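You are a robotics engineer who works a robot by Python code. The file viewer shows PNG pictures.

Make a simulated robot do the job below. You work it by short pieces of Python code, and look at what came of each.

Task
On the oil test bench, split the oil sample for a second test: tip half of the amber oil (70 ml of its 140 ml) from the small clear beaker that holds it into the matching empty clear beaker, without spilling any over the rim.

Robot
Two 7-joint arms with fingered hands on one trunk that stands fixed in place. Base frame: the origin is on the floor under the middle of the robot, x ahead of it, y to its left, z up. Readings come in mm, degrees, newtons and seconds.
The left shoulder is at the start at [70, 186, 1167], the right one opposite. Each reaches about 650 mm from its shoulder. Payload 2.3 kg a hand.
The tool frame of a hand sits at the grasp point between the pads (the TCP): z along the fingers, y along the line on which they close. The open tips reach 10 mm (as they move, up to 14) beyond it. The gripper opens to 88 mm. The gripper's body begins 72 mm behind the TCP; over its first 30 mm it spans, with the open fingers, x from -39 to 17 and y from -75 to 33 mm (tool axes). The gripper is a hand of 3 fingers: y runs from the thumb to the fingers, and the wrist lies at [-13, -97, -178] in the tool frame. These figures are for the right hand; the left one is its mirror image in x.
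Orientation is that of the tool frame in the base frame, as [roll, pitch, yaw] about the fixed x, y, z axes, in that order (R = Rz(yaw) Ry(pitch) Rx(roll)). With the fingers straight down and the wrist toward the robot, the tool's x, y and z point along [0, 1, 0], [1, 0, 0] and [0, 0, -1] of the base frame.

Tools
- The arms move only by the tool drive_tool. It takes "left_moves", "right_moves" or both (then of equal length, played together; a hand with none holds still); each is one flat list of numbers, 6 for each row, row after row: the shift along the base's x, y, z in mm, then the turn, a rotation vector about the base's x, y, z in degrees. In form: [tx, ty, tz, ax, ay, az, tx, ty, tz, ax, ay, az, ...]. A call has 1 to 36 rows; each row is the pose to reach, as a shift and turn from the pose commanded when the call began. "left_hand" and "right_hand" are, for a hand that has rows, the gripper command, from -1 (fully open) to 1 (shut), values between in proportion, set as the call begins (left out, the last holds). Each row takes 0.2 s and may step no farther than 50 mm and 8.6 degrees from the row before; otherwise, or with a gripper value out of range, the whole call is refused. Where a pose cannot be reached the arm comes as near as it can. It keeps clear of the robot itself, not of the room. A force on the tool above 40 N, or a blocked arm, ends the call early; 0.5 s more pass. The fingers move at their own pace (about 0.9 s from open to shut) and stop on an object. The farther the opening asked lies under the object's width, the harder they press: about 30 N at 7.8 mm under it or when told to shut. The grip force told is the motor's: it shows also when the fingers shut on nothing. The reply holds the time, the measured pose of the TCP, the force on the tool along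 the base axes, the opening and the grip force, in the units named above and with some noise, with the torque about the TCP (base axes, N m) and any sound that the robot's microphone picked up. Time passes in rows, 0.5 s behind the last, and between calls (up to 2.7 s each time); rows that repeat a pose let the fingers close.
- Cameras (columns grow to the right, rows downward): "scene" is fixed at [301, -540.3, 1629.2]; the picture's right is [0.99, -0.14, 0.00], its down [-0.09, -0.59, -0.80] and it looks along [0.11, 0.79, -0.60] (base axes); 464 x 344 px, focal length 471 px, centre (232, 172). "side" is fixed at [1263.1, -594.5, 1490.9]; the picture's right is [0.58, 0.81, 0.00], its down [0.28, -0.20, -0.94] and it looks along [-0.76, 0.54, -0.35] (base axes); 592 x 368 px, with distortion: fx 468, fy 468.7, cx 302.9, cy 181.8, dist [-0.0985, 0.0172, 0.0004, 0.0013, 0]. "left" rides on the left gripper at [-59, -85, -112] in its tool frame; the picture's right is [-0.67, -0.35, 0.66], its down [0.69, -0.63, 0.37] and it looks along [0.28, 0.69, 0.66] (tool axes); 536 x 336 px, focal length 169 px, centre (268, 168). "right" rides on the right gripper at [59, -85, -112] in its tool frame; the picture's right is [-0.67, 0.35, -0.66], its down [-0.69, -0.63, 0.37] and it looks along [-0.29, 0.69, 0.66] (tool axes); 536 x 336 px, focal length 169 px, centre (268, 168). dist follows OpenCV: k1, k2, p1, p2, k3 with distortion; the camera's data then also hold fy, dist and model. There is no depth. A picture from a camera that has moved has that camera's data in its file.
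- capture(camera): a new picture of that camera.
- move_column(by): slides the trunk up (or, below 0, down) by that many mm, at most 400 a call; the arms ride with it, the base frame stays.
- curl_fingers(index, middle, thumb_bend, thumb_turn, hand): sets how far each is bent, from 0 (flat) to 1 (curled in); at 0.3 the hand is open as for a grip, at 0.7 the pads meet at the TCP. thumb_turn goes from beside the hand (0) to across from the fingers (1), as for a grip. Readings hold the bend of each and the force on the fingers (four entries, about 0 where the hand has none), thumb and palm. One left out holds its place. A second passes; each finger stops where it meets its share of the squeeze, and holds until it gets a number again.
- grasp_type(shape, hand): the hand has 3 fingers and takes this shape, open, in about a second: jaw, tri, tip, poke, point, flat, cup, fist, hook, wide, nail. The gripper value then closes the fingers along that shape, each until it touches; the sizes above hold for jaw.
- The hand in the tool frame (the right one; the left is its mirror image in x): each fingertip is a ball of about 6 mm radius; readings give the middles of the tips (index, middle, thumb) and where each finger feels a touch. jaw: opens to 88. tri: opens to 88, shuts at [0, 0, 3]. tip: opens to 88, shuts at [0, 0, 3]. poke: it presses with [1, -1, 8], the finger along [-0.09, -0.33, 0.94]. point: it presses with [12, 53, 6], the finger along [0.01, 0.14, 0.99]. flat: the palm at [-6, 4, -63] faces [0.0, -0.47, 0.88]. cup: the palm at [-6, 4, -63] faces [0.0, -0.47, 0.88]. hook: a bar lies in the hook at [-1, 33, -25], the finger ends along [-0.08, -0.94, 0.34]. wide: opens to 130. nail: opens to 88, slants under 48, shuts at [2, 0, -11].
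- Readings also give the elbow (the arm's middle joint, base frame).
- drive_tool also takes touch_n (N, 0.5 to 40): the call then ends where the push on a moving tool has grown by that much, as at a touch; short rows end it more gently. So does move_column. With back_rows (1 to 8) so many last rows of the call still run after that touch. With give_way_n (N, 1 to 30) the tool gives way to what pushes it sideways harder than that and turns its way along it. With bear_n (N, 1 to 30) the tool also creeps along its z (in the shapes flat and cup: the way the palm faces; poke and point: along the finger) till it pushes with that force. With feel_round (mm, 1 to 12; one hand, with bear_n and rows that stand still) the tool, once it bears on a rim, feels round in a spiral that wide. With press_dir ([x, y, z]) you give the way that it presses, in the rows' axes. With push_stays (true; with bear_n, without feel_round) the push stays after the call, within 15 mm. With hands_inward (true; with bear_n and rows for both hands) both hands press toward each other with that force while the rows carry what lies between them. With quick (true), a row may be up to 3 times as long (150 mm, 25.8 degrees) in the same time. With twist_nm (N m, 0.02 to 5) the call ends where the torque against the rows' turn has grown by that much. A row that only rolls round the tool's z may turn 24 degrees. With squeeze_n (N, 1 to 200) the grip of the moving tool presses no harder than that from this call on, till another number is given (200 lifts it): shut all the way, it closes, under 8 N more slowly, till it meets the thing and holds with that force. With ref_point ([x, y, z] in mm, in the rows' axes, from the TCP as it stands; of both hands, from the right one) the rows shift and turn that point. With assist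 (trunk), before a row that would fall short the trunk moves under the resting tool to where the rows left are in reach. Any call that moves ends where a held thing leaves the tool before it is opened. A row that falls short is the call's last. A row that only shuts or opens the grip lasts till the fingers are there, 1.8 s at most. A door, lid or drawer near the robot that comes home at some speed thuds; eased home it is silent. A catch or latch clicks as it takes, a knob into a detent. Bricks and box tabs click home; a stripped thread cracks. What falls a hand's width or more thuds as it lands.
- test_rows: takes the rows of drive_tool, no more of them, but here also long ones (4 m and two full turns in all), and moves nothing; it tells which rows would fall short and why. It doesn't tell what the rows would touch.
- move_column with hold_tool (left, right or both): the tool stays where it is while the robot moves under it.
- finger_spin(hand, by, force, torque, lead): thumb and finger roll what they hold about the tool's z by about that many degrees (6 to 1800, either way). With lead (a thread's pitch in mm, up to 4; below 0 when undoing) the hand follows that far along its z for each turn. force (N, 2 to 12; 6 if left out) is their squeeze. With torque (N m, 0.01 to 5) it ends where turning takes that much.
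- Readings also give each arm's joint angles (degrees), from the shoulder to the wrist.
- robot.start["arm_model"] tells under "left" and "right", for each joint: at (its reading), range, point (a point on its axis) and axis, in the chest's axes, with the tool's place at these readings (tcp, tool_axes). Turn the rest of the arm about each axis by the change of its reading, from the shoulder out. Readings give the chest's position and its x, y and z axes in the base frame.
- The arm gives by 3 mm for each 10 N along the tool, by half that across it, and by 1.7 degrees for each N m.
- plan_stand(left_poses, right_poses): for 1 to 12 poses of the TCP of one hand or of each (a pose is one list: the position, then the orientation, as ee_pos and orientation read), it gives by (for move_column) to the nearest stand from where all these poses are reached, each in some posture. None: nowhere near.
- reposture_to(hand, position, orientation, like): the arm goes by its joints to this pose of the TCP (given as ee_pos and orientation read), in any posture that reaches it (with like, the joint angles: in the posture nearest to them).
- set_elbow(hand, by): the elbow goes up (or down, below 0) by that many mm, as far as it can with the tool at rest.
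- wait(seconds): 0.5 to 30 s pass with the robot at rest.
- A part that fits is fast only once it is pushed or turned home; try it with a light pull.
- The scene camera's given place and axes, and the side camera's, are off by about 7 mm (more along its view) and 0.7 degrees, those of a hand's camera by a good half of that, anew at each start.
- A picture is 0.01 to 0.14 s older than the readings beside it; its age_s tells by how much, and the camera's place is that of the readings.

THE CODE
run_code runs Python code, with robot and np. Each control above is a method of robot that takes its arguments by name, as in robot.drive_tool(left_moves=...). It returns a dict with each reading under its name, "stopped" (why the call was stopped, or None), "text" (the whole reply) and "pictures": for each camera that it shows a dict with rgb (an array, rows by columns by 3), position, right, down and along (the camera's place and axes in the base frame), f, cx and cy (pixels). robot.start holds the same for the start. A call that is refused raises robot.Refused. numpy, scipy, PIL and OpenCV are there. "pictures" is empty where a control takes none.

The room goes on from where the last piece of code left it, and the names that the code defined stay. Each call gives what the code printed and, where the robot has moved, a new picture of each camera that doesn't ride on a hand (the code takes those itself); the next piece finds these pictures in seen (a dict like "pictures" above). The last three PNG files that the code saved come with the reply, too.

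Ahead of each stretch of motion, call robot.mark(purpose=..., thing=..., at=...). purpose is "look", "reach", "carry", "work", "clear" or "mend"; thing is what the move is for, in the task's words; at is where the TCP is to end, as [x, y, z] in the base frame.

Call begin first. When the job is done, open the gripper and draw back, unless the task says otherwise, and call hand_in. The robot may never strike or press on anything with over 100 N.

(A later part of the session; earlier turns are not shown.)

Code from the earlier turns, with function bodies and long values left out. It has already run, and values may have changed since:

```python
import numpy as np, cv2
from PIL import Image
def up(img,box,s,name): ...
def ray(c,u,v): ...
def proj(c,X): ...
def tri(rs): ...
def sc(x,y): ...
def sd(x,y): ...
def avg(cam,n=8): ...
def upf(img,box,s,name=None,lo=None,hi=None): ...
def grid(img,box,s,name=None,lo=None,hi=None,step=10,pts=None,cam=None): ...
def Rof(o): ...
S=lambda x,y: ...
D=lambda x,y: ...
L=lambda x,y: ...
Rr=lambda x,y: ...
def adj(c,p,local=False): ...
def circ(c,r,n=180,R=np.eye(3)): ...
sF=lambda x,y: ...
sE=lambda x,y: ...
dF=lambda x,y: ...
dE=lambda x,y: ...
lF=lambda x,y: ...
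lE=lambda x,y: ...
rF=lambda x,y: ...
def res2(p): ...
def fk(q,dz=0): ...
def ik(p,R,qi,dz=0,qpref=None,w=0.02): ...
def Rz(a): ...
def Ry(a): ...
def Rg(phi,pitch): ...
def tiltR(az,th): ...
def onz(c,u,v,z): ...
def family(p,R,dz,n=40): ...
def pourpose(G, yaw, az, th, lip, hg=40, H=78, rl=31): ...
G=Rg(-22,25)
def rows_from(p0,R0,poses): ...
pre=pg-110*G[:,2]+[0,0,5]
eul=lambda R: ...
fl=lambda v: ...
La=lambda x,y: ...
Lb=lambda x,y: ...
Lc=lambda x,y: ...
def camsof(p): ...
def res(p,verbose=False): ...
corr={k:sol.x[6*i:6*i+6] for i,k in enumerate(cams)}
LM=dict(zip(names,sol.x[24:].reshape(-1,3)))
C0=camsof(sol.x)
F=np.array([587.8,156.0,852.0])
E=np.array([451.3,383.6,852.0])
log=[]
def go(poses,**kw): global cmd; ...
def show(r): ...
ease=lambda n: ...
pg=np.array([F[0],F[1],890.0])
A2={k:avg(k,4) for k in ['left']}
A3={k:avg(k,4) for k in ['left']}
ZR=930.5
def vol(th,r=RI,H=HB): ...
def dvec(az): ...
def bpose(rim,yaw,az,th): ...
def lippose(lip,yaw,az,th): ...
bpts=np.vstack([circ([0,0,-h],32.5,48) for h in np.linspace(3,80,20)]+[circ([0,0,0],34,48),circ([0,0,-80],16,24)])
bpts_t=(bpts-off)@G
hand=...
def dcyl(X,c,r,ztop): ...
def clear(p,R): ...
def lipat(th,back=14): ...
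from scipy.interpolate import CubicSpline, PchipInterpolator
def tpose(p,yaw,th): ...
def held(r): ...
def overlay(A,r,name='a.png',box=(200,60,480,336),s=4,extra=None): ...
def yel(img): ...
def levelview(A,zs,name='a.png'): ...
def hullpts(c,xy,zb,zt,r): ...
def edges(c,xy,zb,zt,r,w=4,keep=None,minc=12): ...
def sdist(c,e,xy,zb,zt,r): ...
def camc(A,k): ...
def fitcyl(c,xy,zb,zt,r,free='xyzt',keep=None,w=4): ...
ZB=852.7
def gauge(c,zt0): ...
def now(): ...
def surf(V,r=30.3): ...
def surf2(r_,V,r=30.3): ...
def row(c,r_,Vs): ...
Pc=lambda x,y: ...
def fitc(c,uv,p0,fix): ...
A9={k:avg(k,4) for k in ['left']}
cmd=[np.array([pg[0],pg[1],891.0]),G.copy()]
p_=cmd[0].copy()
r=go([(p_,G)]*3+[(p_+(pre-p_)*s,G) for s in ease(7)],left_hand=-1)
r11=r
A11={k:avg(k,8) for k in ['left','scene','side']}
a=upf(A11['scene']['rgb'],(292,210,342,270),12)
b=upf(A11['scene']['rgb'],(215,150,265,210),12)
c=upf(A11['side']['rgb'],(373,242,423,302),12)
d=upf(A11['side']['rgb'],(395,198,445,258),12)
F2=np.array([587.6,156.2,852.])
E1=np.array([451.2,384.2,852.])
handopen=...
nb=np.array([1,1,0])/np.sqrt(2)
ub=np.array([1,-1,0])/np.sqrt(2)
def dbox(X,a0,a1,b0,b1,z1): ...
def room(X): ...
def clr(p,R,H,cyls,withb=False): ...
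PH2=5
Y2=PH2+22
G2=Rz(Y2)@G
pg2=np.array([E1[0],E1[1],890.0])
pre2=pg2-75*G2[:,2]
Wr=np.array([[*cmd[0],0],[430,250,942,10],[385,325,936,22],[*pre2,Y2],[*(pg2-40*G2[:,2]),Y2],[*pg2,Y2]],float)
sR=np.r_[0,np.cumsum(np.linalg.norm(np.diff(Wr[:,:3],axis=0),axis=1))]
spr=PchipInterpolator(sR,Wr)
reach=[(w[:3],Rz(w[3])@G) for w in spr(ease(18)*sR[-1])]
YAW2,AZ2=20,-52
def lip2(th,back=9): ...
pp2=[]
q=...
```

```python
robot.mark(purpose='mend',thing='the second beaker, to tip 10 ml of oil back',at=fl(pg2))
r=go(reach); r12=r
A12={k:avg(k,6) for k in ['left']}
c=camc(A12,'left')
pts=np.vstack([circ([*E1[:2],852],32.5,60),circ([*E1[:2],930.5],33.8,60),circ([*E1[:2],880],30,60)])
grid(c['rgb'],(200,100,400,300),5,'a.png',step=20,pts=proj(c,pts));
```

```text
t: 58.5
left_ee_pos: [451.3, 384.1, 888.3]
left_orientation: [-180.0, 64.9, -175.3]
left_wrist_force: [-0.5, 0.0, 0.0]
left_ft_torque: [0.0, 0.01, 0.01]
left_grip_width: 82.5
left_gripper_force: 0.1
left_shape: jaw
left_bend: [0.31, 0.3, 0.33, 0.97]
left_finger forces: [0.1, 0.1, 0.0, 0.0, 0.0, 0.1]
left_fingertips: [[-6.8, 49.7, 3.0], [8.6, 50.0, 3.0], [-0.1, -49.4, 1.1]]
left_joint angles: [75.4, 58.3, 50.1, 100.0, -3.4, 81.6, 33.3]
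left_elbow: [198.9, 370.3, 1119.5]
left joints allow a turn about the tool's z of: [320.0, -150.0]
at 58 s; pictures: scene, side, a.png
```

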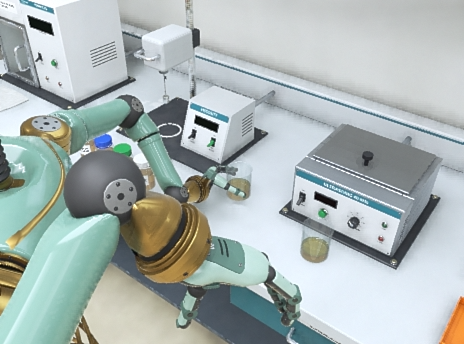

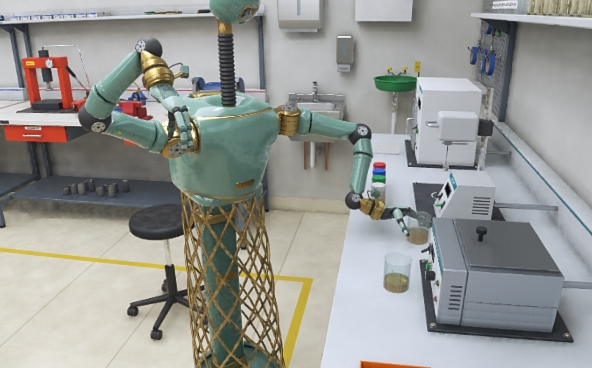

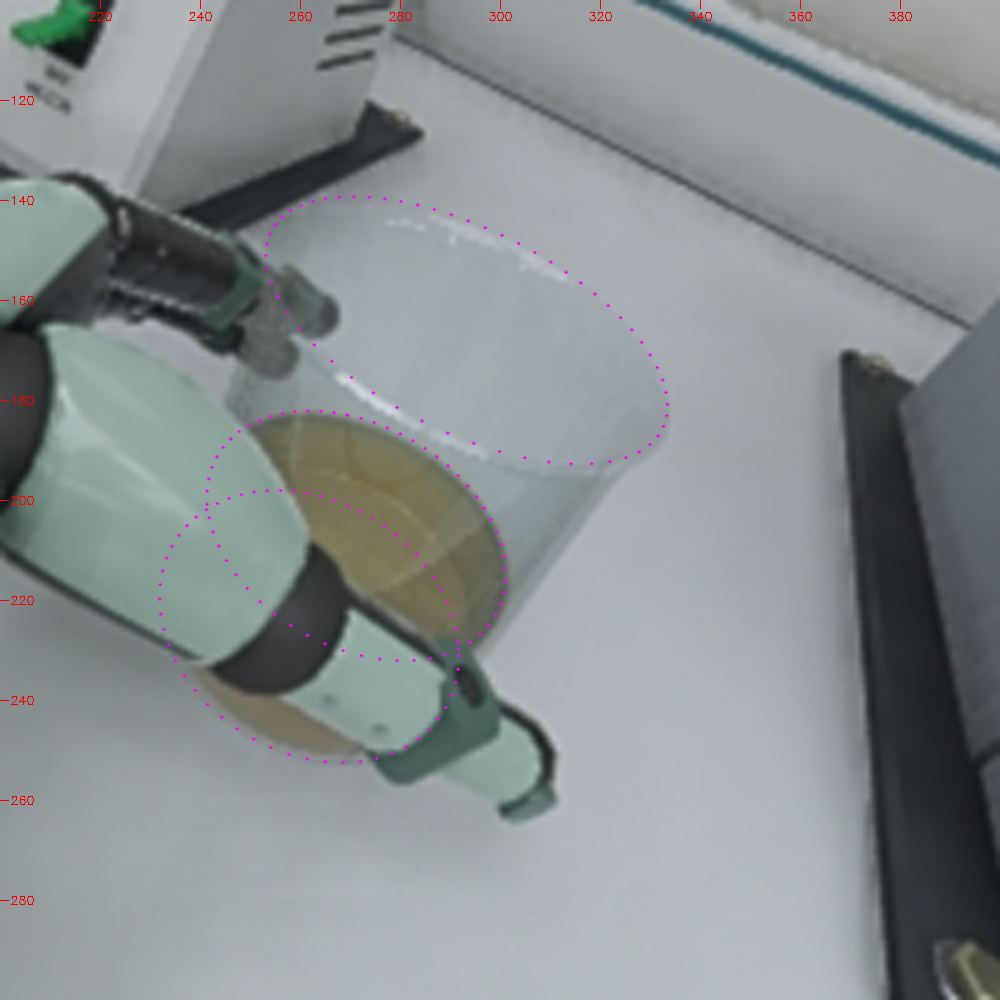

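```python
r=go([(pg2,G2)]*3,left_hand=1,squeeze_n=18); rg2=r
A13={k:avg(k,6) for k in ['left']}
Rmeas=Rof(rg2['left_orientation']); pmeas=np.array(rg2['left_ee_pos']); rim0=np.array([E1[0],E1[1],ZR])
off=Rz(-Y2)@(pmeas-rim0); bpts_t=(bpts-off)@G; print(off)
YAW2,AZ2=20,-46
def tp2(p,yaw,th): return np.array(p,float),tiltR(AZ2,th)@Rz(yaw)@G
p38,_=lippose(lip2(40),YAW2,AZ2,40); print(p38)
W2=np.array([[*pg2,Y2,0],[451,382,912,Y2,0],[475,325,955,25,3],[512,252,975,22,18],[p38[0]-6,p38[1]+7,p38[2]+12,20,36]],float)
s2_=np.r_[0,np.cumsum(np.sqrt(np.sum(np.diff(W2[:,:3],axis=0)**2,1)+(2*np.diff(W2[:,4]))**2))]
carry2=[tp2(w[:3],w[3],w[4]) for w in PchipInterpolator(s2_,W2)(ease(17)*s2_[-1])]
for p,R in carry2: print(p.round(0),clr(p,R,hand,[F2],True))
for th in [44,50,56,60,65]: print(th,clr(*lippose(lip2(th),YAW2,AZ2,th),hand,[F2],True))
c=camc(A13,'left')
grid(c['rgb'],(200,100,400,300),5,'a.png',step=20,pts=proj(c,pts));
```

```text
t: 60.0
left_ee_pos: [451.2, 384.0, 888.5]
left_orientation: [-180.0, 64.9, -175.3]
left_wrist_force: [-0.4, -0.6, 0.0]
left_mean force: [-0.06, 0.18, -0.03]
left_ft_torque: [-0.01, -0.02, 0.01]
left_grip_width: 68.8
left_gripper_force: 18.1
left_shape: jaw
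left_bend: [0.37, 0.43, 0.4, 0.99]
left_finger forces: [2.5, 4.5, 0.0, 0.0, 7.2, 0.1]
left_fingertips: [[-5.3, 41.0, 5.2], [9.3, 36.5, 3.2], [0.6, -35.6, 2.7]]
left_touch: [[-6.1, 32.1, -12.5], [9.5, 32.6, 3.9], [0.7, -31.6, 0.7]]
left_joint angles: [75.4, 58.3, 50.1, 100.0, -3.4, 81.6, 33.2]
left_elbow: [198.9, 370.3, 1119.5]
left joints allow a turn about the tool's z of: [320.0, -150.0]
[ -0.0907981  -0.1782013 -42.       ]
[546.58532261 198.44819264 962.10207398]
[451. 384. 892.] [188.  61.  22. 198.  89.]
[451. 384. 899.] [188.  61.  29. 198.  89.]
[451. 382. 909.] [187.  63.  39. 198.  90.]
[452. 379. 920.] [183.  67.  50. 194.  94.]
[456. 368. 932.] [172.  77.  62. 183.  96.]
[464. 350. 943.] [155.  89.  74. 164.  80.]
[473. 330. 953.] [136.  78.  84. 143.  63.]
[481. 311. 960.] [118.  68.  92. 124.  49.]
[491. 292. 967.] [ 99.  62. 101. 104.  38.]
[501. 273. 973.] [ 82.  53. 105.  86.  31.]
[510. 255. 975.] [ 66.  42. 105.  69.  24.]
[519. 241. 975.] [ 52.  38. 103.  54.  22.]
[526. 228. 975.] [ 41.  40. 101.  42.  22.]
[532. 218. 975.] [ 33.  42. 100.  32.  23.]
[537. 211. 974.] [28. 44. 98. 26. 25.]
[540. 207. 974.] [25. 45. 97. 22. 26.]
[541. 205. 974.] [24. 45. 97. 21. 27.]
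44 [ 9. 39. 81.  7. 27.]
50 [10. 40. 78.  7. 27.]
56 [11. 42. 77.  7. 27.]
60 [12. 43. 76.  7. 27.]
65 [14. 45. 77.  7. 27.]
at 60 s; pictures: scene, side, a.png
```

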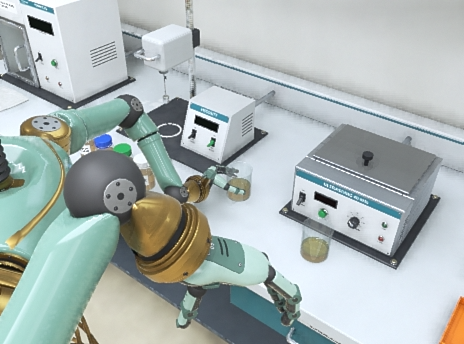

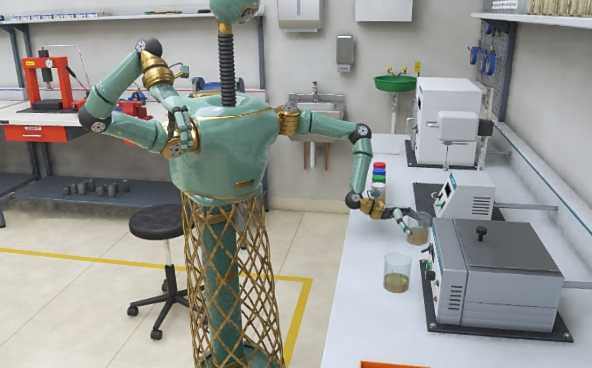

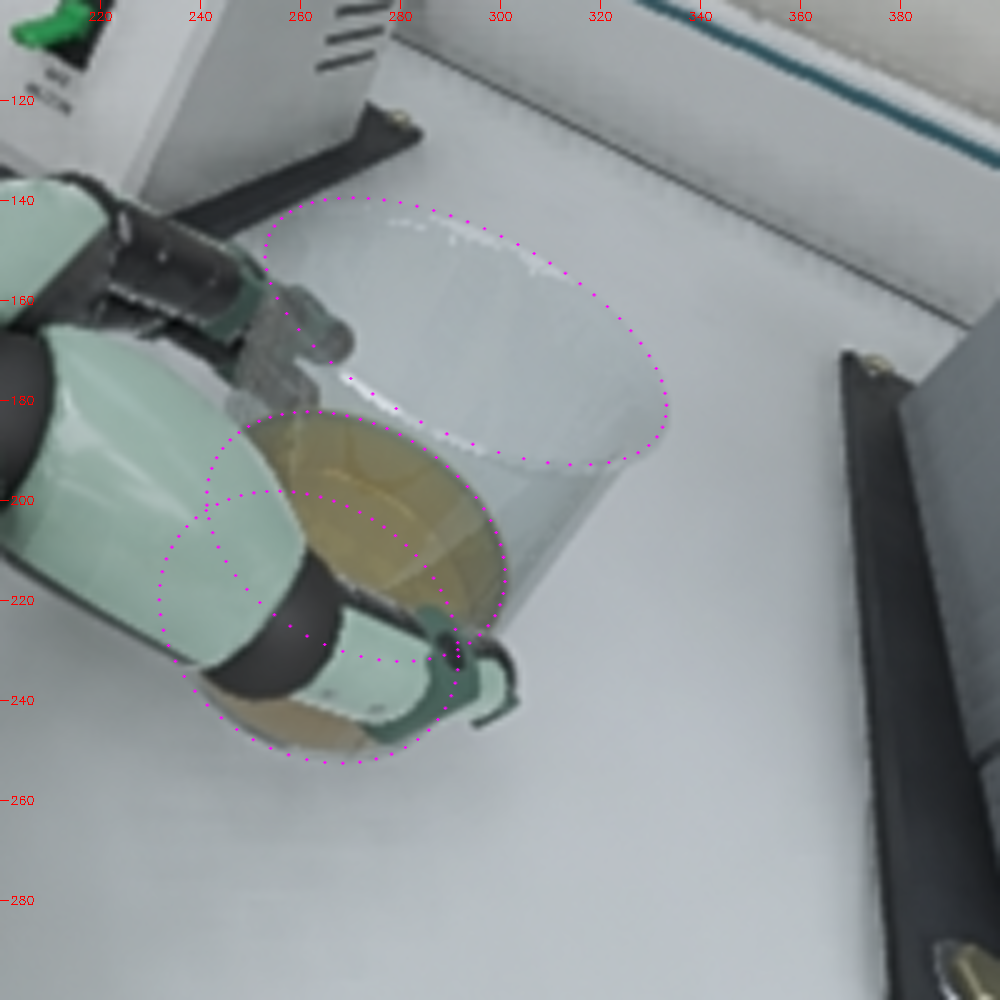

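```python
r=robot.wait(seconds=0.5); show(r)
```

```text
t: 60.5
left_ee_pos: [451.4, 384.4, 888.2]
left_orientation: [-180.0, 64.9, -175.3]
left_wrist_force: [-0.7, 0.5, -0.3]
left_mean force: [-0.41, -0.13, -0.2]
left_ft_torque: [0.05, 0.02, -0.04]
left_grip_width: 66.1
left_gripper_force: 17.8
left_shape: jaw
left_bend: [0.39, 0.43, 0.42, 0.99]
left_finger forces: [7.7, 8.3, 0.0, 0.1, 15.6, 0.0]
left_fingertips: [[-4.9, 37.7, 4.6], [9.3, 36.5, 3.2], [0.2, -35.9, 2.3]]
left_touch: [[-6.1, 31.9, -12.0], [9.3, 31.8, 3.0], [-0.7, -31.6, 1.0]]
left_joint angles: [75.4, 58.3, 50.1, 100.0, -3.4, 81.6, 33.3]
left_elbow: [198.9, 370.3, 1119.5]
at 60 s; pictures: scene, side
```

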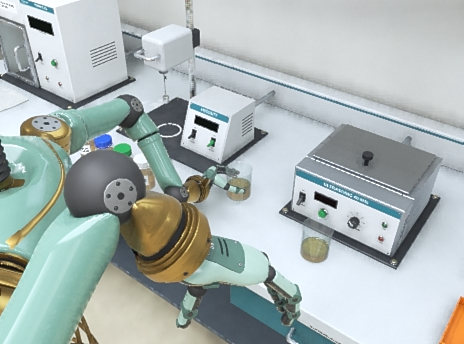

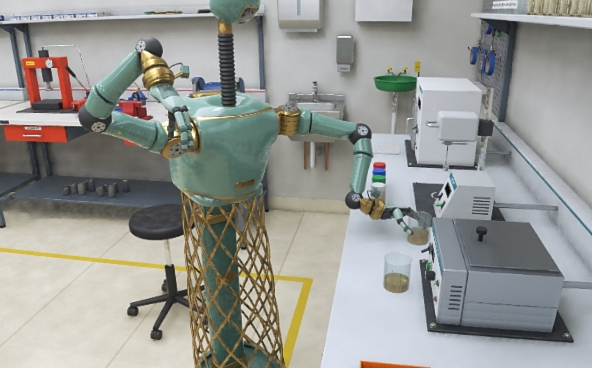

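```python
A14={k:avg(k,6) for k in ['left']}
def keepclose(e):
    x,y=e
    return (y<224 and x>253 and y<(x-253)*0.75+192) or (y>238 and 246<x<268 and y>(x-246)*0.2+243)
ims=[]
for nm,A,xy,z,dz in [('full',A2,F[:2],900,0),('full',A3,F[:2],900,0),('Frest',A9,F[:2],872,9.7),('E',A12,E1[:2],880,0),('E',A14,E1[:2],880,0)]:
    c=camc(A,'left')
    for r_ in [29.7,30.0,30.3]:
        p,n,m=fitcyl(c,xy,ZB+dz,z+dz,r_,'xyzt',keep=keepclose,w=3); print(nm,r_,p.round(2),'h',(p[3]-p[2]).round(2),n,round(m,2))
    e=edges(c,p[:2],*p[2:],keep=keepclose,w=3)
    ims.append(grid(c['rgb'],(230,135,340,265),4,step=20,pts=e))
Image.fromarray(np.hstack([ims[0],ims[2],ims[4]])).save('a.png')
```

```text
full 29.7 [588.04 154.99 852.7  899.98  29.7 ] h 47.28 80 0.33
full 30.0 [588.2  155.31 852.7  899.54  30.  ] h 46.84 78 0.3
full 30.3 [588.31 155.65 852.7  899.14  30.3 ] h 46.44 80 0.28
full 29.7 [588.16 155.17 852.7  899.9   29.7 ] h 47.2 78 0.36
full 30.0 [588.26 155.53 852.7  900.63  30.  ] h 47.93 80 0.47
full 30.3 [588.39 155.85 852.7  899.28  30.3 ] h 46.58 77 0.38
Frest 29.7 [587.78 155.68 862.4  883.15  29.7 ] h 20.75 59 0.28
Frest 30.0 [588.04 155.85 862.4  882.6   30.  ] h 20.2 59 0.28
Frest 30.3 [588.3  156.03 862.4  882.03  30.3 ] h 19.63 59 0.3
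E 29.7 [451.28 382.06 852.7  879.72  29.7 ] h 27.02 63 0.27
E 30.0 [451.27 382.42 852.7  879.43  30.  ] h 26.73 63 0.26
E 30.3 [451.33 382.75 852.7  878.99  30.3 ] h 26.29 63 0.27
E 29.7 [452.07 383.12 852.7  879.16  29.7 ] h 26.46 61 0.2
E 30.0 [452.1  383.44 852.7  878.75  30.  ] h 26.05 62 0.21
E 30.3 [452.13 383.75 852.7  878.39  30.3 ] h 25.69 63 0.26
at 60 s; pictures: a.png
```

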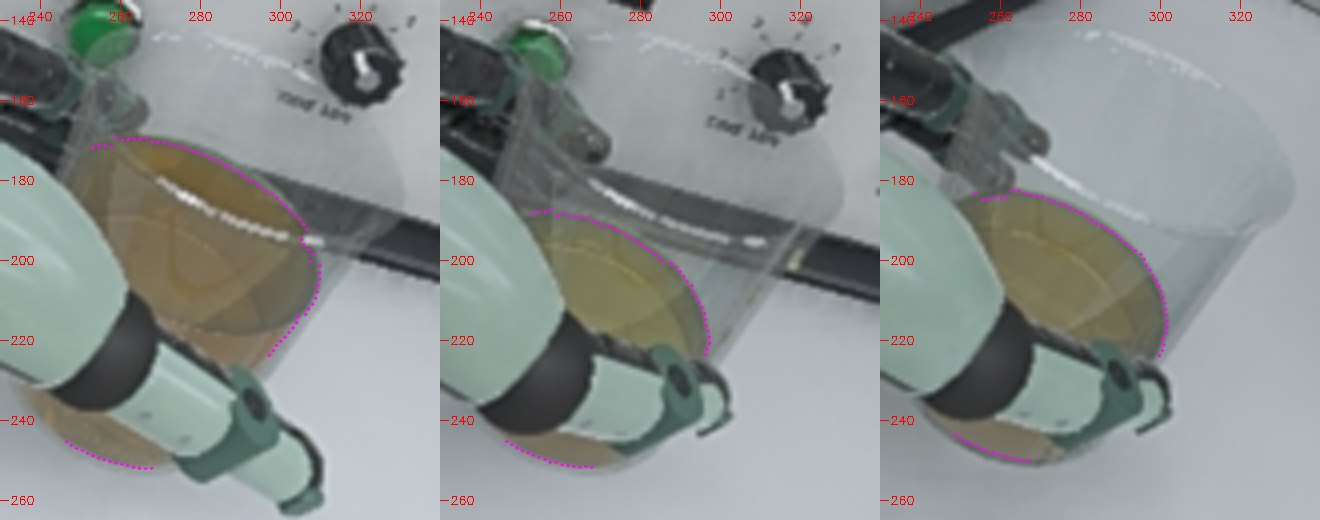

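```python
robot.mark(purpose='mend',thing='the second beaker, to tip 9 ml of oil back',at=fl(carry2[-1][0]))
r=go(carry2); r15=r
A15={k:avg(k,6) for k in ['left','scene','side']}
def overlay2(A,r,box=(200,110,480,336),s=5,extra=None):
    rim,T=held(r)
    pts=np.vstack([circ(rim,33.8,50,T),circ(rim-78.5*T[:,2],32.5,50,T),circ([*F2[:2],ZR],33.8,50),circ([*F2[:2],852],32.5,50)]+([extra] if extra is not None else []))
    c=adj(A['left'],corr['left']); grid(c['rgb'],box,s,'a.png',step=20,pts=proj(c,pts))
    a=grid(A['scene']['rgb'],(265,170,345,270),8,step=20,pts=proj(C0['scene'],pts))
    b=grid(A['side']['rgb'],(355,200,435,300),8,step=20,pts=proj(C0['side'],pts))
    Image.fromarray(np.hstack([a,b])).save('b.png')
    print('tilt',np.degrees(np.arccos(T[2,2])).round(2),'rim',rim.round(1))
overlay2(A15,r)
Image.fromarray(np.hstack([grid(A['left']['rgb'],(230,130,345,265),6,step=20,lo=70,hi=200) for A in (A12,A15)])).save('c.png')
```

```text
t: 64.7
left_ee_pos: [541.5, 205.7, 974.3]
left_orientation: [150.7, 33.7, 154.5]
left_wrist_force: [0.4, 0.6, -2.1]
left_ft_torque: [0.03, -0.04, -0.03]
left_grip_width: 66.1
left_gripper_force: 17.9
left_shape: jaw
left_bend: [0.39, 0.43, 0.42, 0.99]
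left_finger forces: [6.9, 8.7, 0.0, 0.0, 16.2, 0.1]
left_fingertips: [[-5.0, 38.1, 5.1], [9.3, 36.5, 3.2], [0.2, -35.9, 2.3]]
left_touch: [[-6.2, 31.9, -11.7], [8.6, 32.4, 3.3], [-0.5, -31.6, 1.1]]
left_joint angles: [89.9, 18.2, 60.9, 82.4, 32.8, 100.1, -18.1]
left_elbow: [293.2, 239.3, 1158.2]
left joints allow a turn about the tool's z of: [310.0, -240.0]
tilt 35.88 rim [ 558.6  188.1 1008.4]
at 65 s; pictures: scene, side, a.png, b.png, c.png
```

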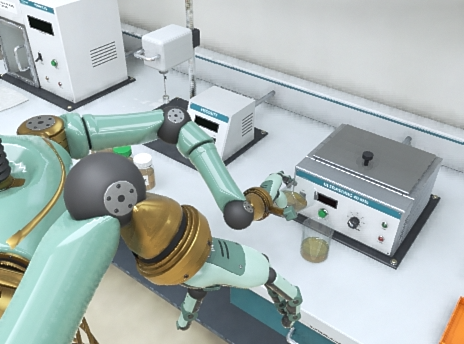

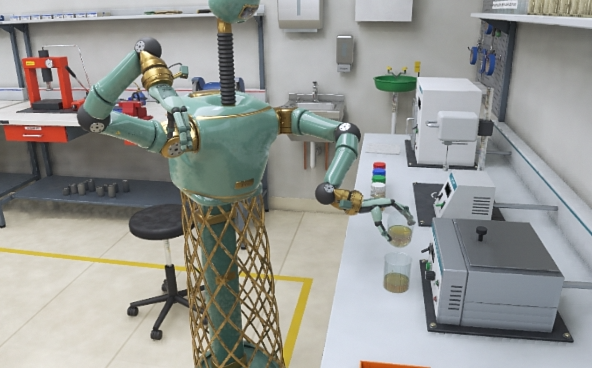

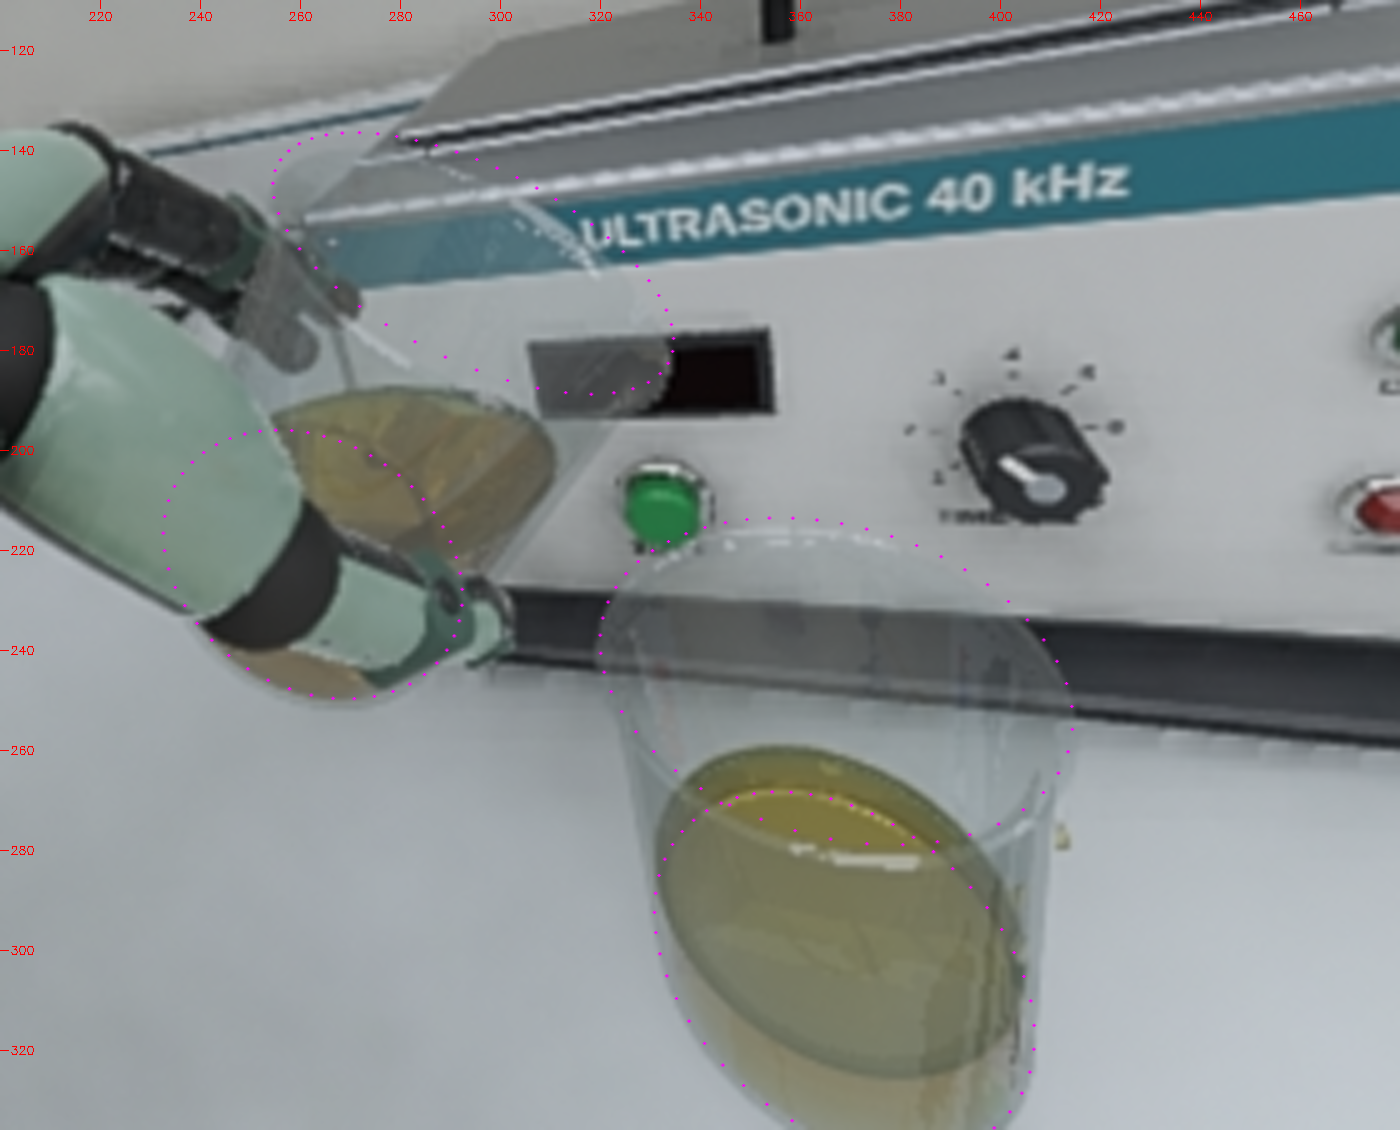

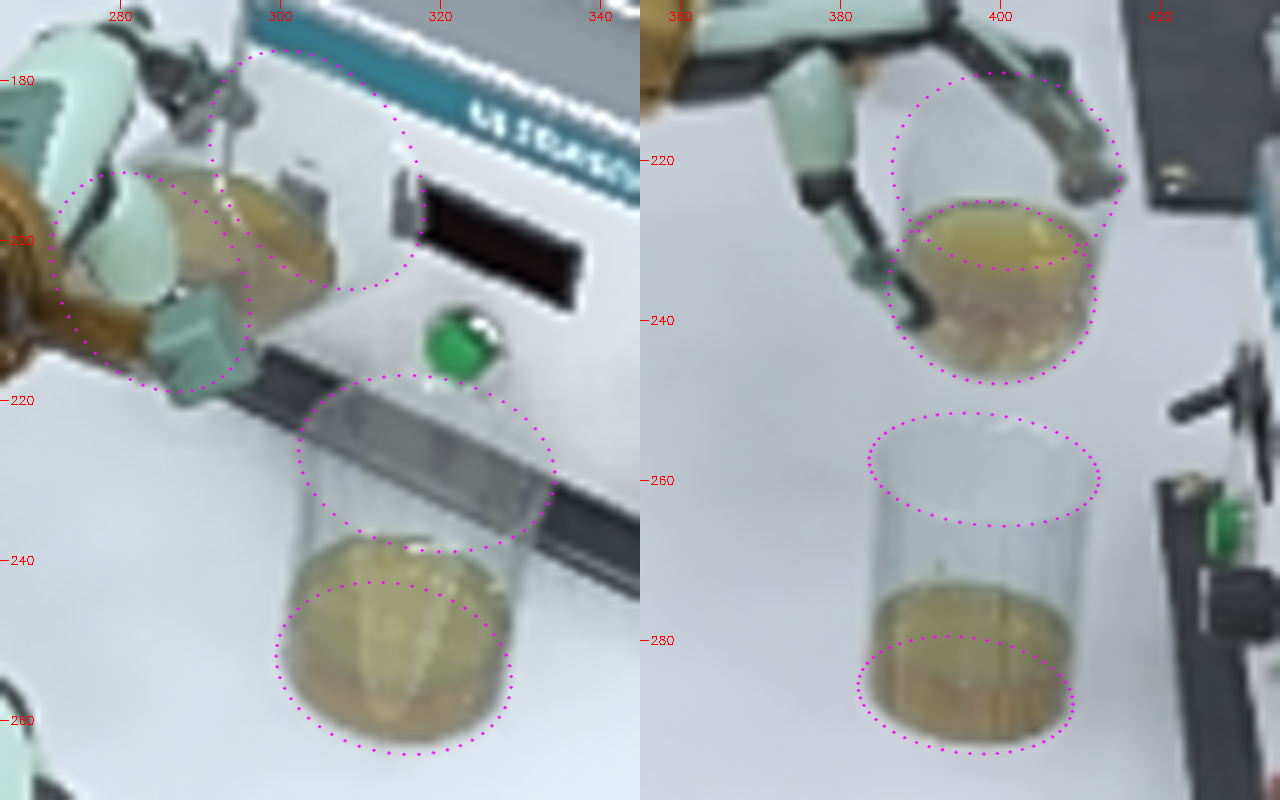

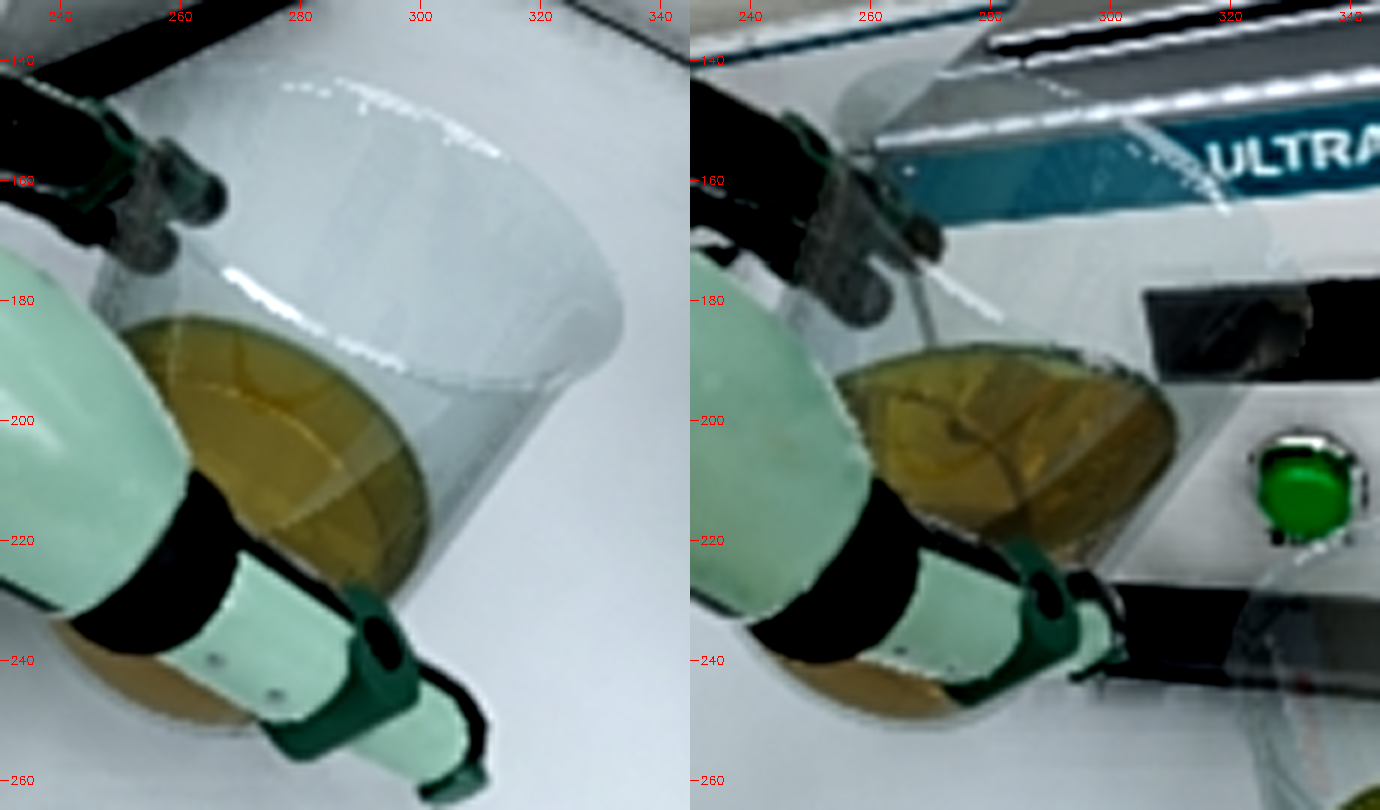

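```python
ths=[37.5,41,45.5,50,54,57,59.2,60.8,62.1,63.2,64.1,64.7,65.0]
pstart=cmd[0].copy(); poses=[]
for i,th in enumerate(ths):
    p,_=lippose(lip2(max(th,44)),YAW2,AZ2,max(th,44)); R=tiltR(AZ2,th)@Rz(YAW2)@G
    s=min(1,(i+1)/6); s=(1-np.cos(np.pi*s))/2
    poses.append((pstart+(p-pstart)*s,R))
cl=np.array([clr(*c,hand,[F2],True) for c in poses]); print(cl.min(0)); assert cl.min()>5
robot.mark(purpose='mend',thing='tip 9 ml of oil back into the first beaker',at=fl(poses[-1][0]))
r=go(poses); r16=r
print('tilt',np.degrees(np.arccos(held(r)[1][2,2])).round(2))
c1=robot.capture(camera='left')['pictures']['left']
r=robot.wait(seconds=5); r17=r; print('tilt',np.degrees(np.arccos(held(r)[1][2,2])).round(2),r['t'])
c2=robot.capture(camera='left')['pictures']['left']
r=go([lippose(lip2(th),YAW2,AZ2,th) for th in [63.5,60.5,57,54.5,53.5]]); r18=r
c3=robot.capture(camera='left')['pictures']['left']
Image.fromarray(np.hstack([upf(c['rgb'],(240,150,440,336),3) for c in (c1,c2,c3)])).save('a.png')
```

```text
[11. 42. 76.  7. 27.]
t: 67.7
left_ee_pos: [546.6, 198.8, 960.1]
left_orientation: [140.6, 6.0, 151.2]
left_wrist_force: [-0.6, -0.5, -0.9]
left_ft_torque: [-0.02, 0.01, -0.02]
left_grip_width: 66.1
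left_gripper_force: 17.9
left_shape: jaw
left_bend: [0.39, 0.43, 0.42, 0.99]
left_finger forces: [6.7, 8.6, 0.1, 0.1, 16.3, 0.0]
left_fingertips: [[-5.0, 38.1, 5.1], [9.3, 36.5, 3.2], [0.2, -35.9, 2.3]]
left_touch: [[-5.7, 31.8, -12.4], [9.3, 31.5, 3.3], [0.0, -31.9, 0.7]]
left_joint angles: [86.1, 1.7, 54.7, 55.8, 40.3, 99.3, -48.2]
left_elbow: [297.6, 175.0, 1138.8]
left joints allow a turn about the tool's z of: [120.0, -10.0]
tilt 65.12
tilt 65.12 72.9
t: 74.3
left_ee_pos: [545.9, 200.1, 959.0]
left_orientation: [144.1, 16.9, 151.7]
left_wrist_force: [0.4, 0.0, -1.1]
left_ft_torque: [-0.01, -0.02, 0.0]
left_grip_width: 62.0
left_gripper_force: 17.8
left_shape: jaw
left_bend: [0.4, 0.43, 0.45, 1.0]
left_finger forces: [6.7, 8.0, 0.0, 0.1, 15.3, 0.0]
left_fingertips: [[-4.2, 36.8, 6.1], [9.6, 34.5, 3.7], [1.0, -36.2, 1.7]]
left_touch: [[-6.4, 32.2, -11.8], [8.8, 32.1, 3.7], [1.4, -32.8, 2.7]]
left_joint angles: [87.4, 7.3, 56.8, 65.5, 38.3, 99.2, -35.5]
left_elbow: [300.0, 194.1, 1146.1]
left joints allow a turn about the tool's z of: [190.0, -30.0]
at 75 s; pictures: scene, side, a.png
```

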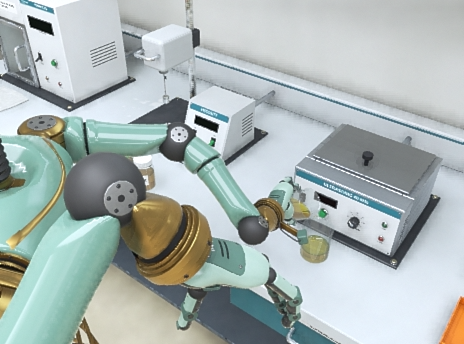

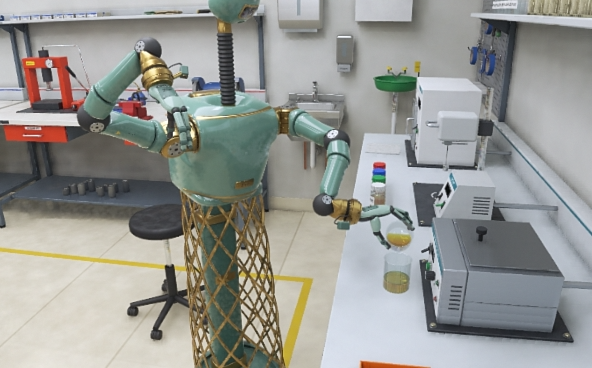

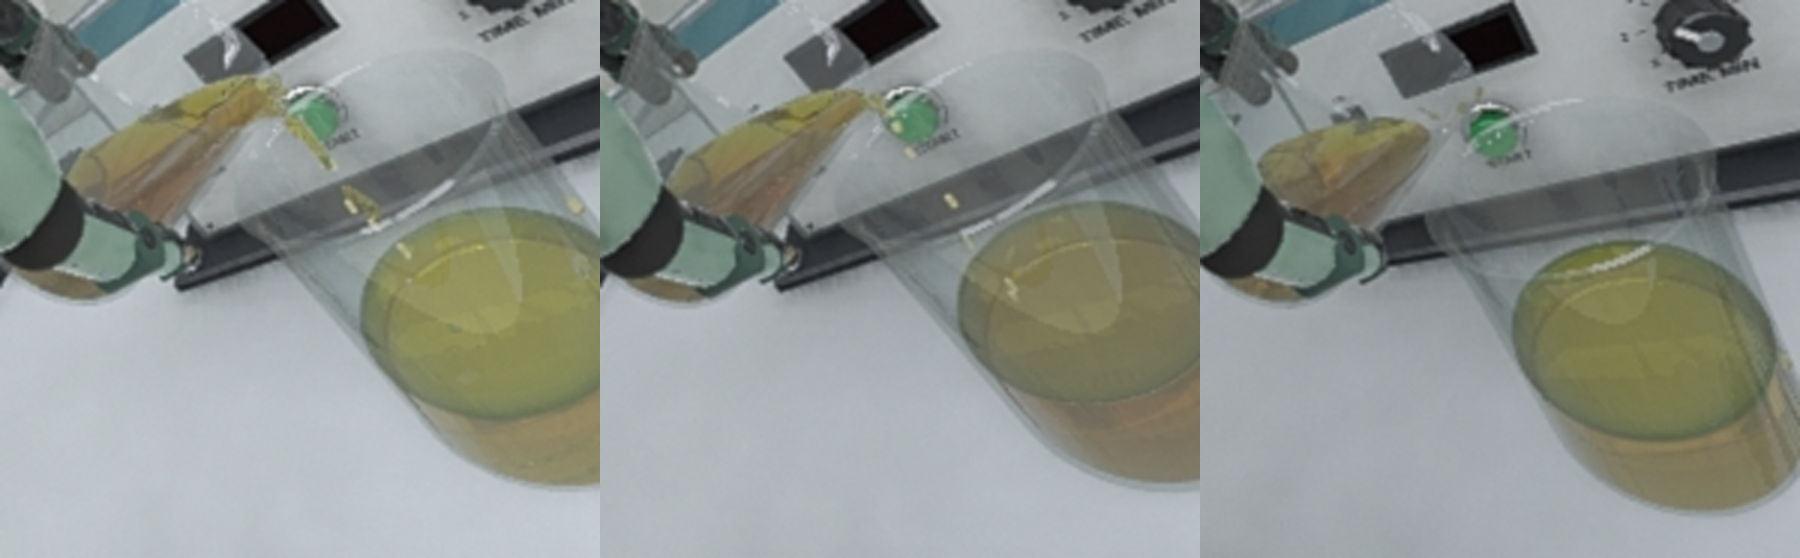

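```python
A18={k:avg(k,8) for k in ['left','scene','side']}
for nm,c in [('c1',c1),('c2',c2),('c3',c3),('A15',A15['left']),('A18',A18['left'])]:
    p,n,m=fitcyl(adj(c,corr['left']),F2[:2],ZB,875,30.0,'xyzt',w=4); print(nm,p.round(2),'h',(p[3]-p[2]).round(2),n,round(m,2))
for A in (A11,A15,A18):
  for k in ['scene','side']:
    p,n,m=fitcyl(camc(A,k),F2[:2],ZB,875,29,'all',w=2.5); print(k,p.round(2),'h',(p[3]-p[2]).round(2),n,round(m,2))
overlay2(A18,r18,extra=circ([*F2[:2],876.1],30,60))
```

```text
c1 [585.59 154.57 852.7  874.76  30.  ] h 22.06 203 0.29
c2 [586.05 155.3  852.7  877.33  30.  ] h 24.63 209 0.34
c3 [587.46 155.88 852.7  877.77  30.  ] h 25.07 189 0.28
A15 [585.98 154.5  852.7  873.21  30.  ] h 20.51 129 0.24
A18 [587.4  155.86 852.7  877.8   30.  ] h 25.1 188 0.22
scene [587.06 156.02 852.7  873.83  28.43] h 21.13 57 0.11
side [587.35 157.05 852.7  872.02  28.97] h 19.32 48 0.09
scene [587.08 156.21 852.7  873.15  28.59] h 20.45 56 0.16
side [587.14 157.16 852.7  872.05  29.1 ] h 19.35 49 0.1
scene [586.95 155.72 852.7  878.72  29.16] h 26.02 53 0.08
side [588.21 155.88 852.7  877.81  29.1 ] h 25.11 52 0.08
tilt 53.7 rim [569.4 175.8 984. ]
at 75 s; pictures: a.png, b.png
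```

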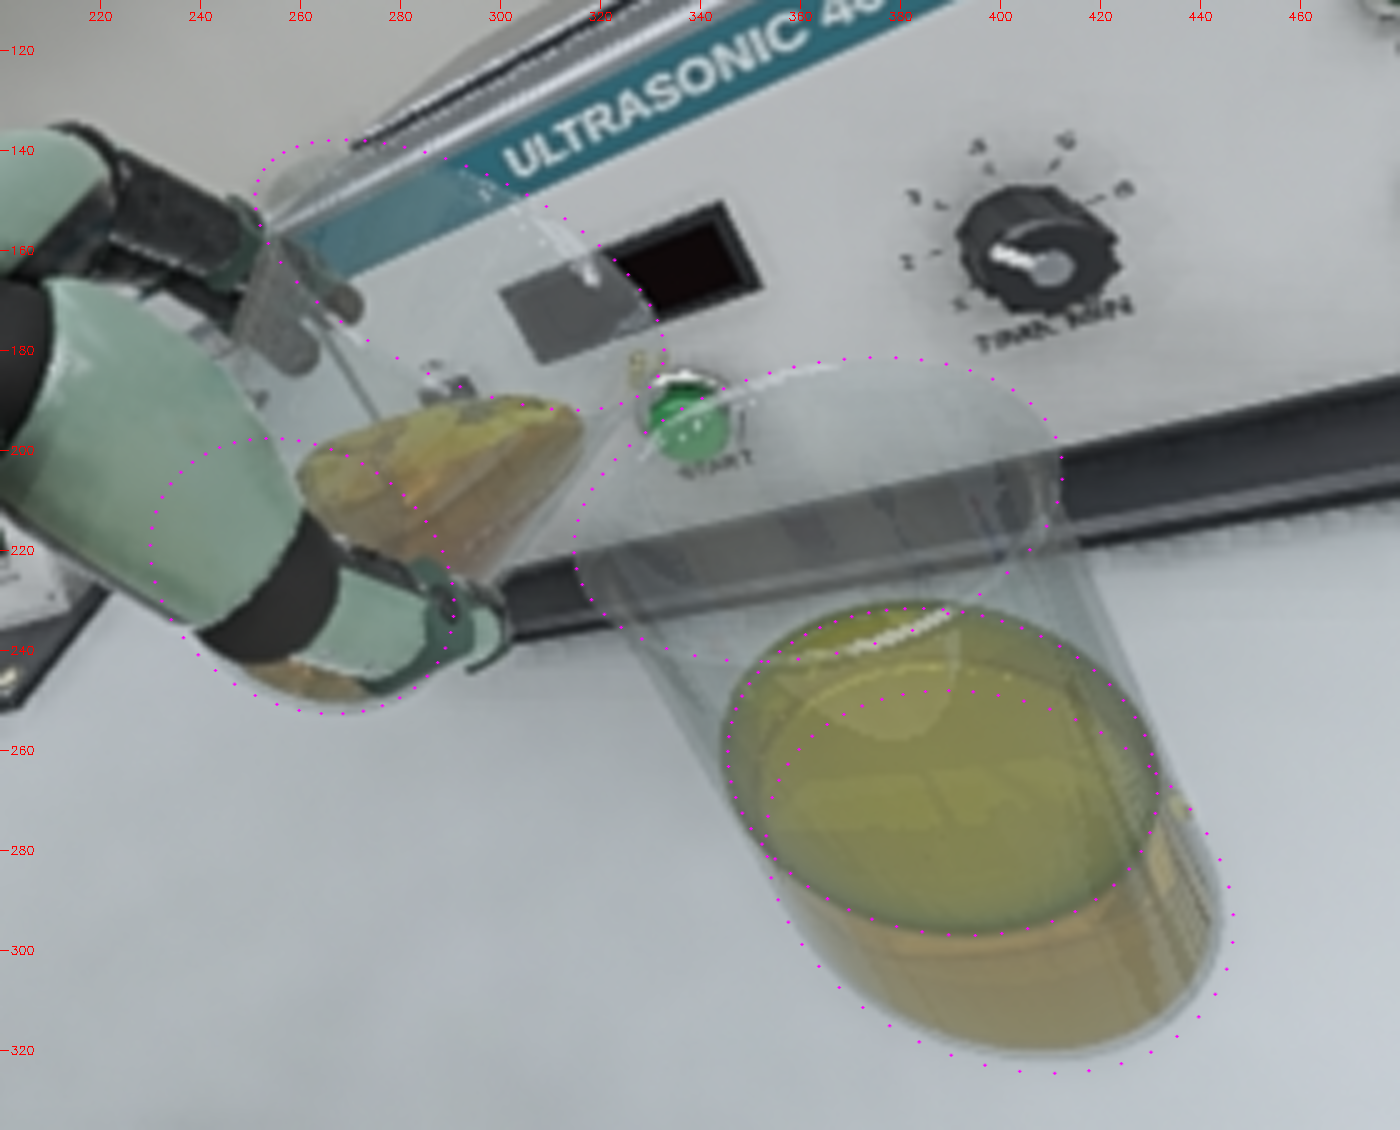

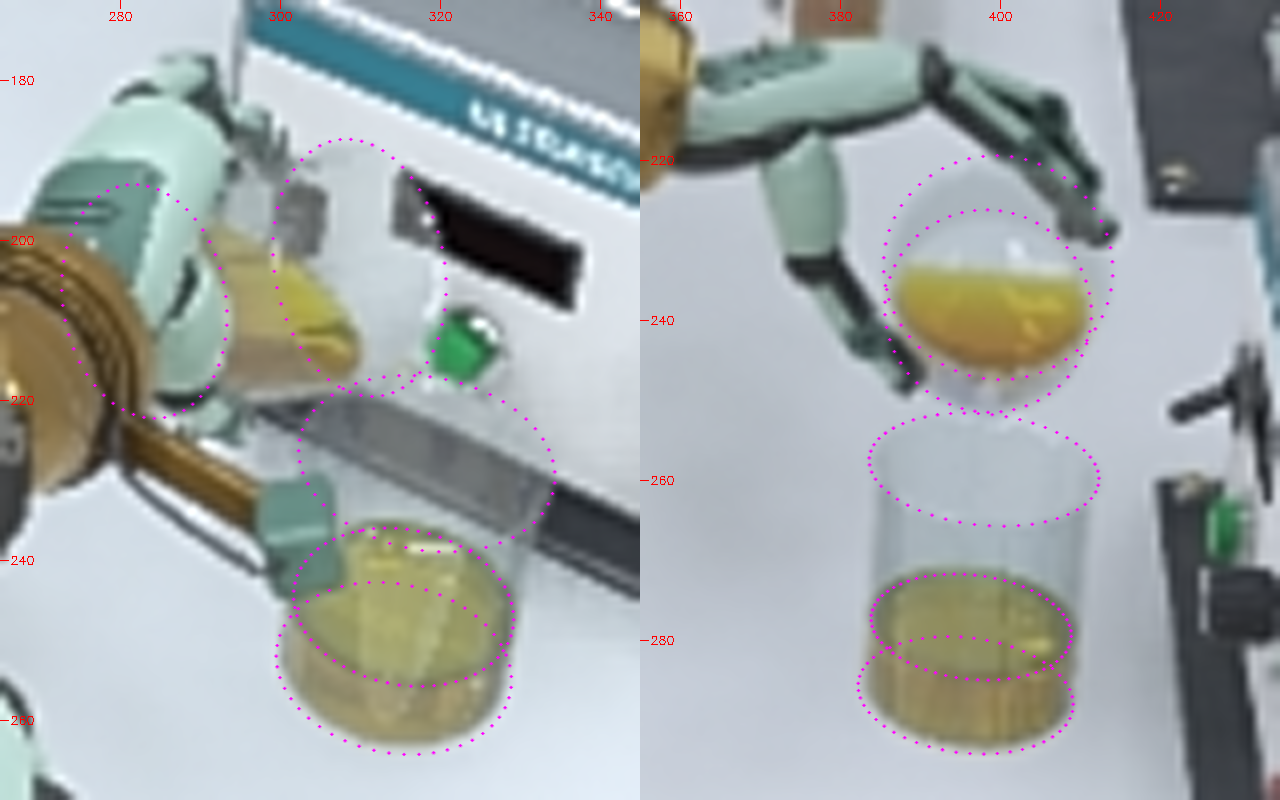

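```python
pc=cmd[0].copy()
Wb=np.array([[*pc,20,53.5],[p38[0]-6,p38[1]+7,p38[2]+12,20,34],[512,252,975,22,15],[475,325,955,25,2],[452,380,915,Y2,0],[pg2[0],pg2[1],898,Y2,0]],float)
sB=np.r_[0,np.cumsum(np.sqrt(np.sum(np.diff(Wb[:,:3],axis=0)**2,1)+(2.5*np.diff(Wb[:,4]))**2))]
back2=[tp2(w[:3],w[3],w[4]) for w in PchipInterpolator(sB,Wb)(ease(21)*sB[-1])]
cl=np.array([clr(*c,hand,[F2],True) for c in back2]); print(cl.min(0)); assert cl.min()>6
robot.mark(purpose='carry',thing='the second beaker, back to its place',at=fl(pg2))
r=go(back2)
r=go([(np.array([pg2[0],pg2[1],z]),G2) for z in [895,892.5,890.5,889,888,887]],touch_n=2.5); r19=r
A19={k:avg(k,6) for k in ['left','scene','side']}
c=camc(A19,'left')
pts=np.vstack([circ([*E1[:2],852],32.5,60),circ([*E1[:2],930.5],33.8,60),circ([*E1[:2],876.1],30,60)])
grid(c['rgb'],(200,100,400,300),5,'a.png',step=20,pts=proj(c,pts))
p,n,m=fitcyl(c,E1[:2],ZB,875,30,'xyzt',keep=keepclose,w=3); print(p.round(2),'h',(p[3]-p[2]).round(2),n,round(m,2))
```

```text
[11. 39. 28.  8. 21.]
t: 80.0
left_ee_pos: [451.0, 385.4, 897.2]
left_orientation: [179.5, 64.9, -175.3]
left_wrist_force: [0.2, -0.4, -0.8]
left_ft_torque: [0.01, -0.03, -0.03]
left_grip_width: 62.8
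left_gripper_force: 17.5
left_shape: jaw
left_bend: [0.38, 0.44, 0.45, 0.99]
left_finger forces: [6.3, 8.2, 0.1, 0.0, 14.6, 0.0]
left_fingertips: [[-4.0, 38.8, 5.1], [9.5, 34.9, 2.8], [-0.3, -36.3, 2.8]]
left_touch: [[-6.1, 31.7, -10.8], [9.8, 32.0, 4.2], [0.5, -31.9, 2.0]]
left_joint angles: [77.9, 59.2, 49.1, 102.0, -2.4, 82.4, 32.1]
left_elbow: [197.0, 374.5, 1126.7]
left joints allow a turn about the tool's z of: [320.0, -150.0]
STOPPED stopped in row 6 (left hand): the force on the tool changed by as much as was asked; the commanded pose now lies on the row's line, as far along as the tool got
t: 81.7
left_ee_pos: [451.5, 384.2, 890.0]
left_orientation: [179.5, 64.9, -175.3]
left_wrist_force: [0.5, 0.0, -1.4]
left_ft_torque: [0.03, -0.01, 0.03]
left_grip_width: 64.1
left_gripper_force: 17.7
left_shape: jaw
left_bend: [0.37, 0.43, 0.45, 1.0]
left_finger forces: [7.0, 8.2, 0.1, 0.0, 15.5, 0.0]
left_fingertips: [[-5.0, 38.4, 4.8], [8.8, 35.5, 3.8], [0.8, -35.5, 3.1]]
left_touch: [[-5.0, 32.3, -11.7], [9.0, 31.8, 4.2], [0.1, -31.2, 2.4]]
left_joint angles: [76.4, 57.7, 49.0, 100.1, -2.5, 82.2, 33.6]
left_elbow: [199.8, 370.9, 1118.5]
left joints allow a turn about the tool's z of: [320.0, -150.0]
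stopped in row 6 (left hand): the force on the tool changed by as much as was asked; the commanded pose now lies on the row's line, as far along as the tool got
[453.54 383.43 852.7  874.74  30.  ] h 22.04 59 0.27
at 82 s; pictures: scene, side, a.png
```

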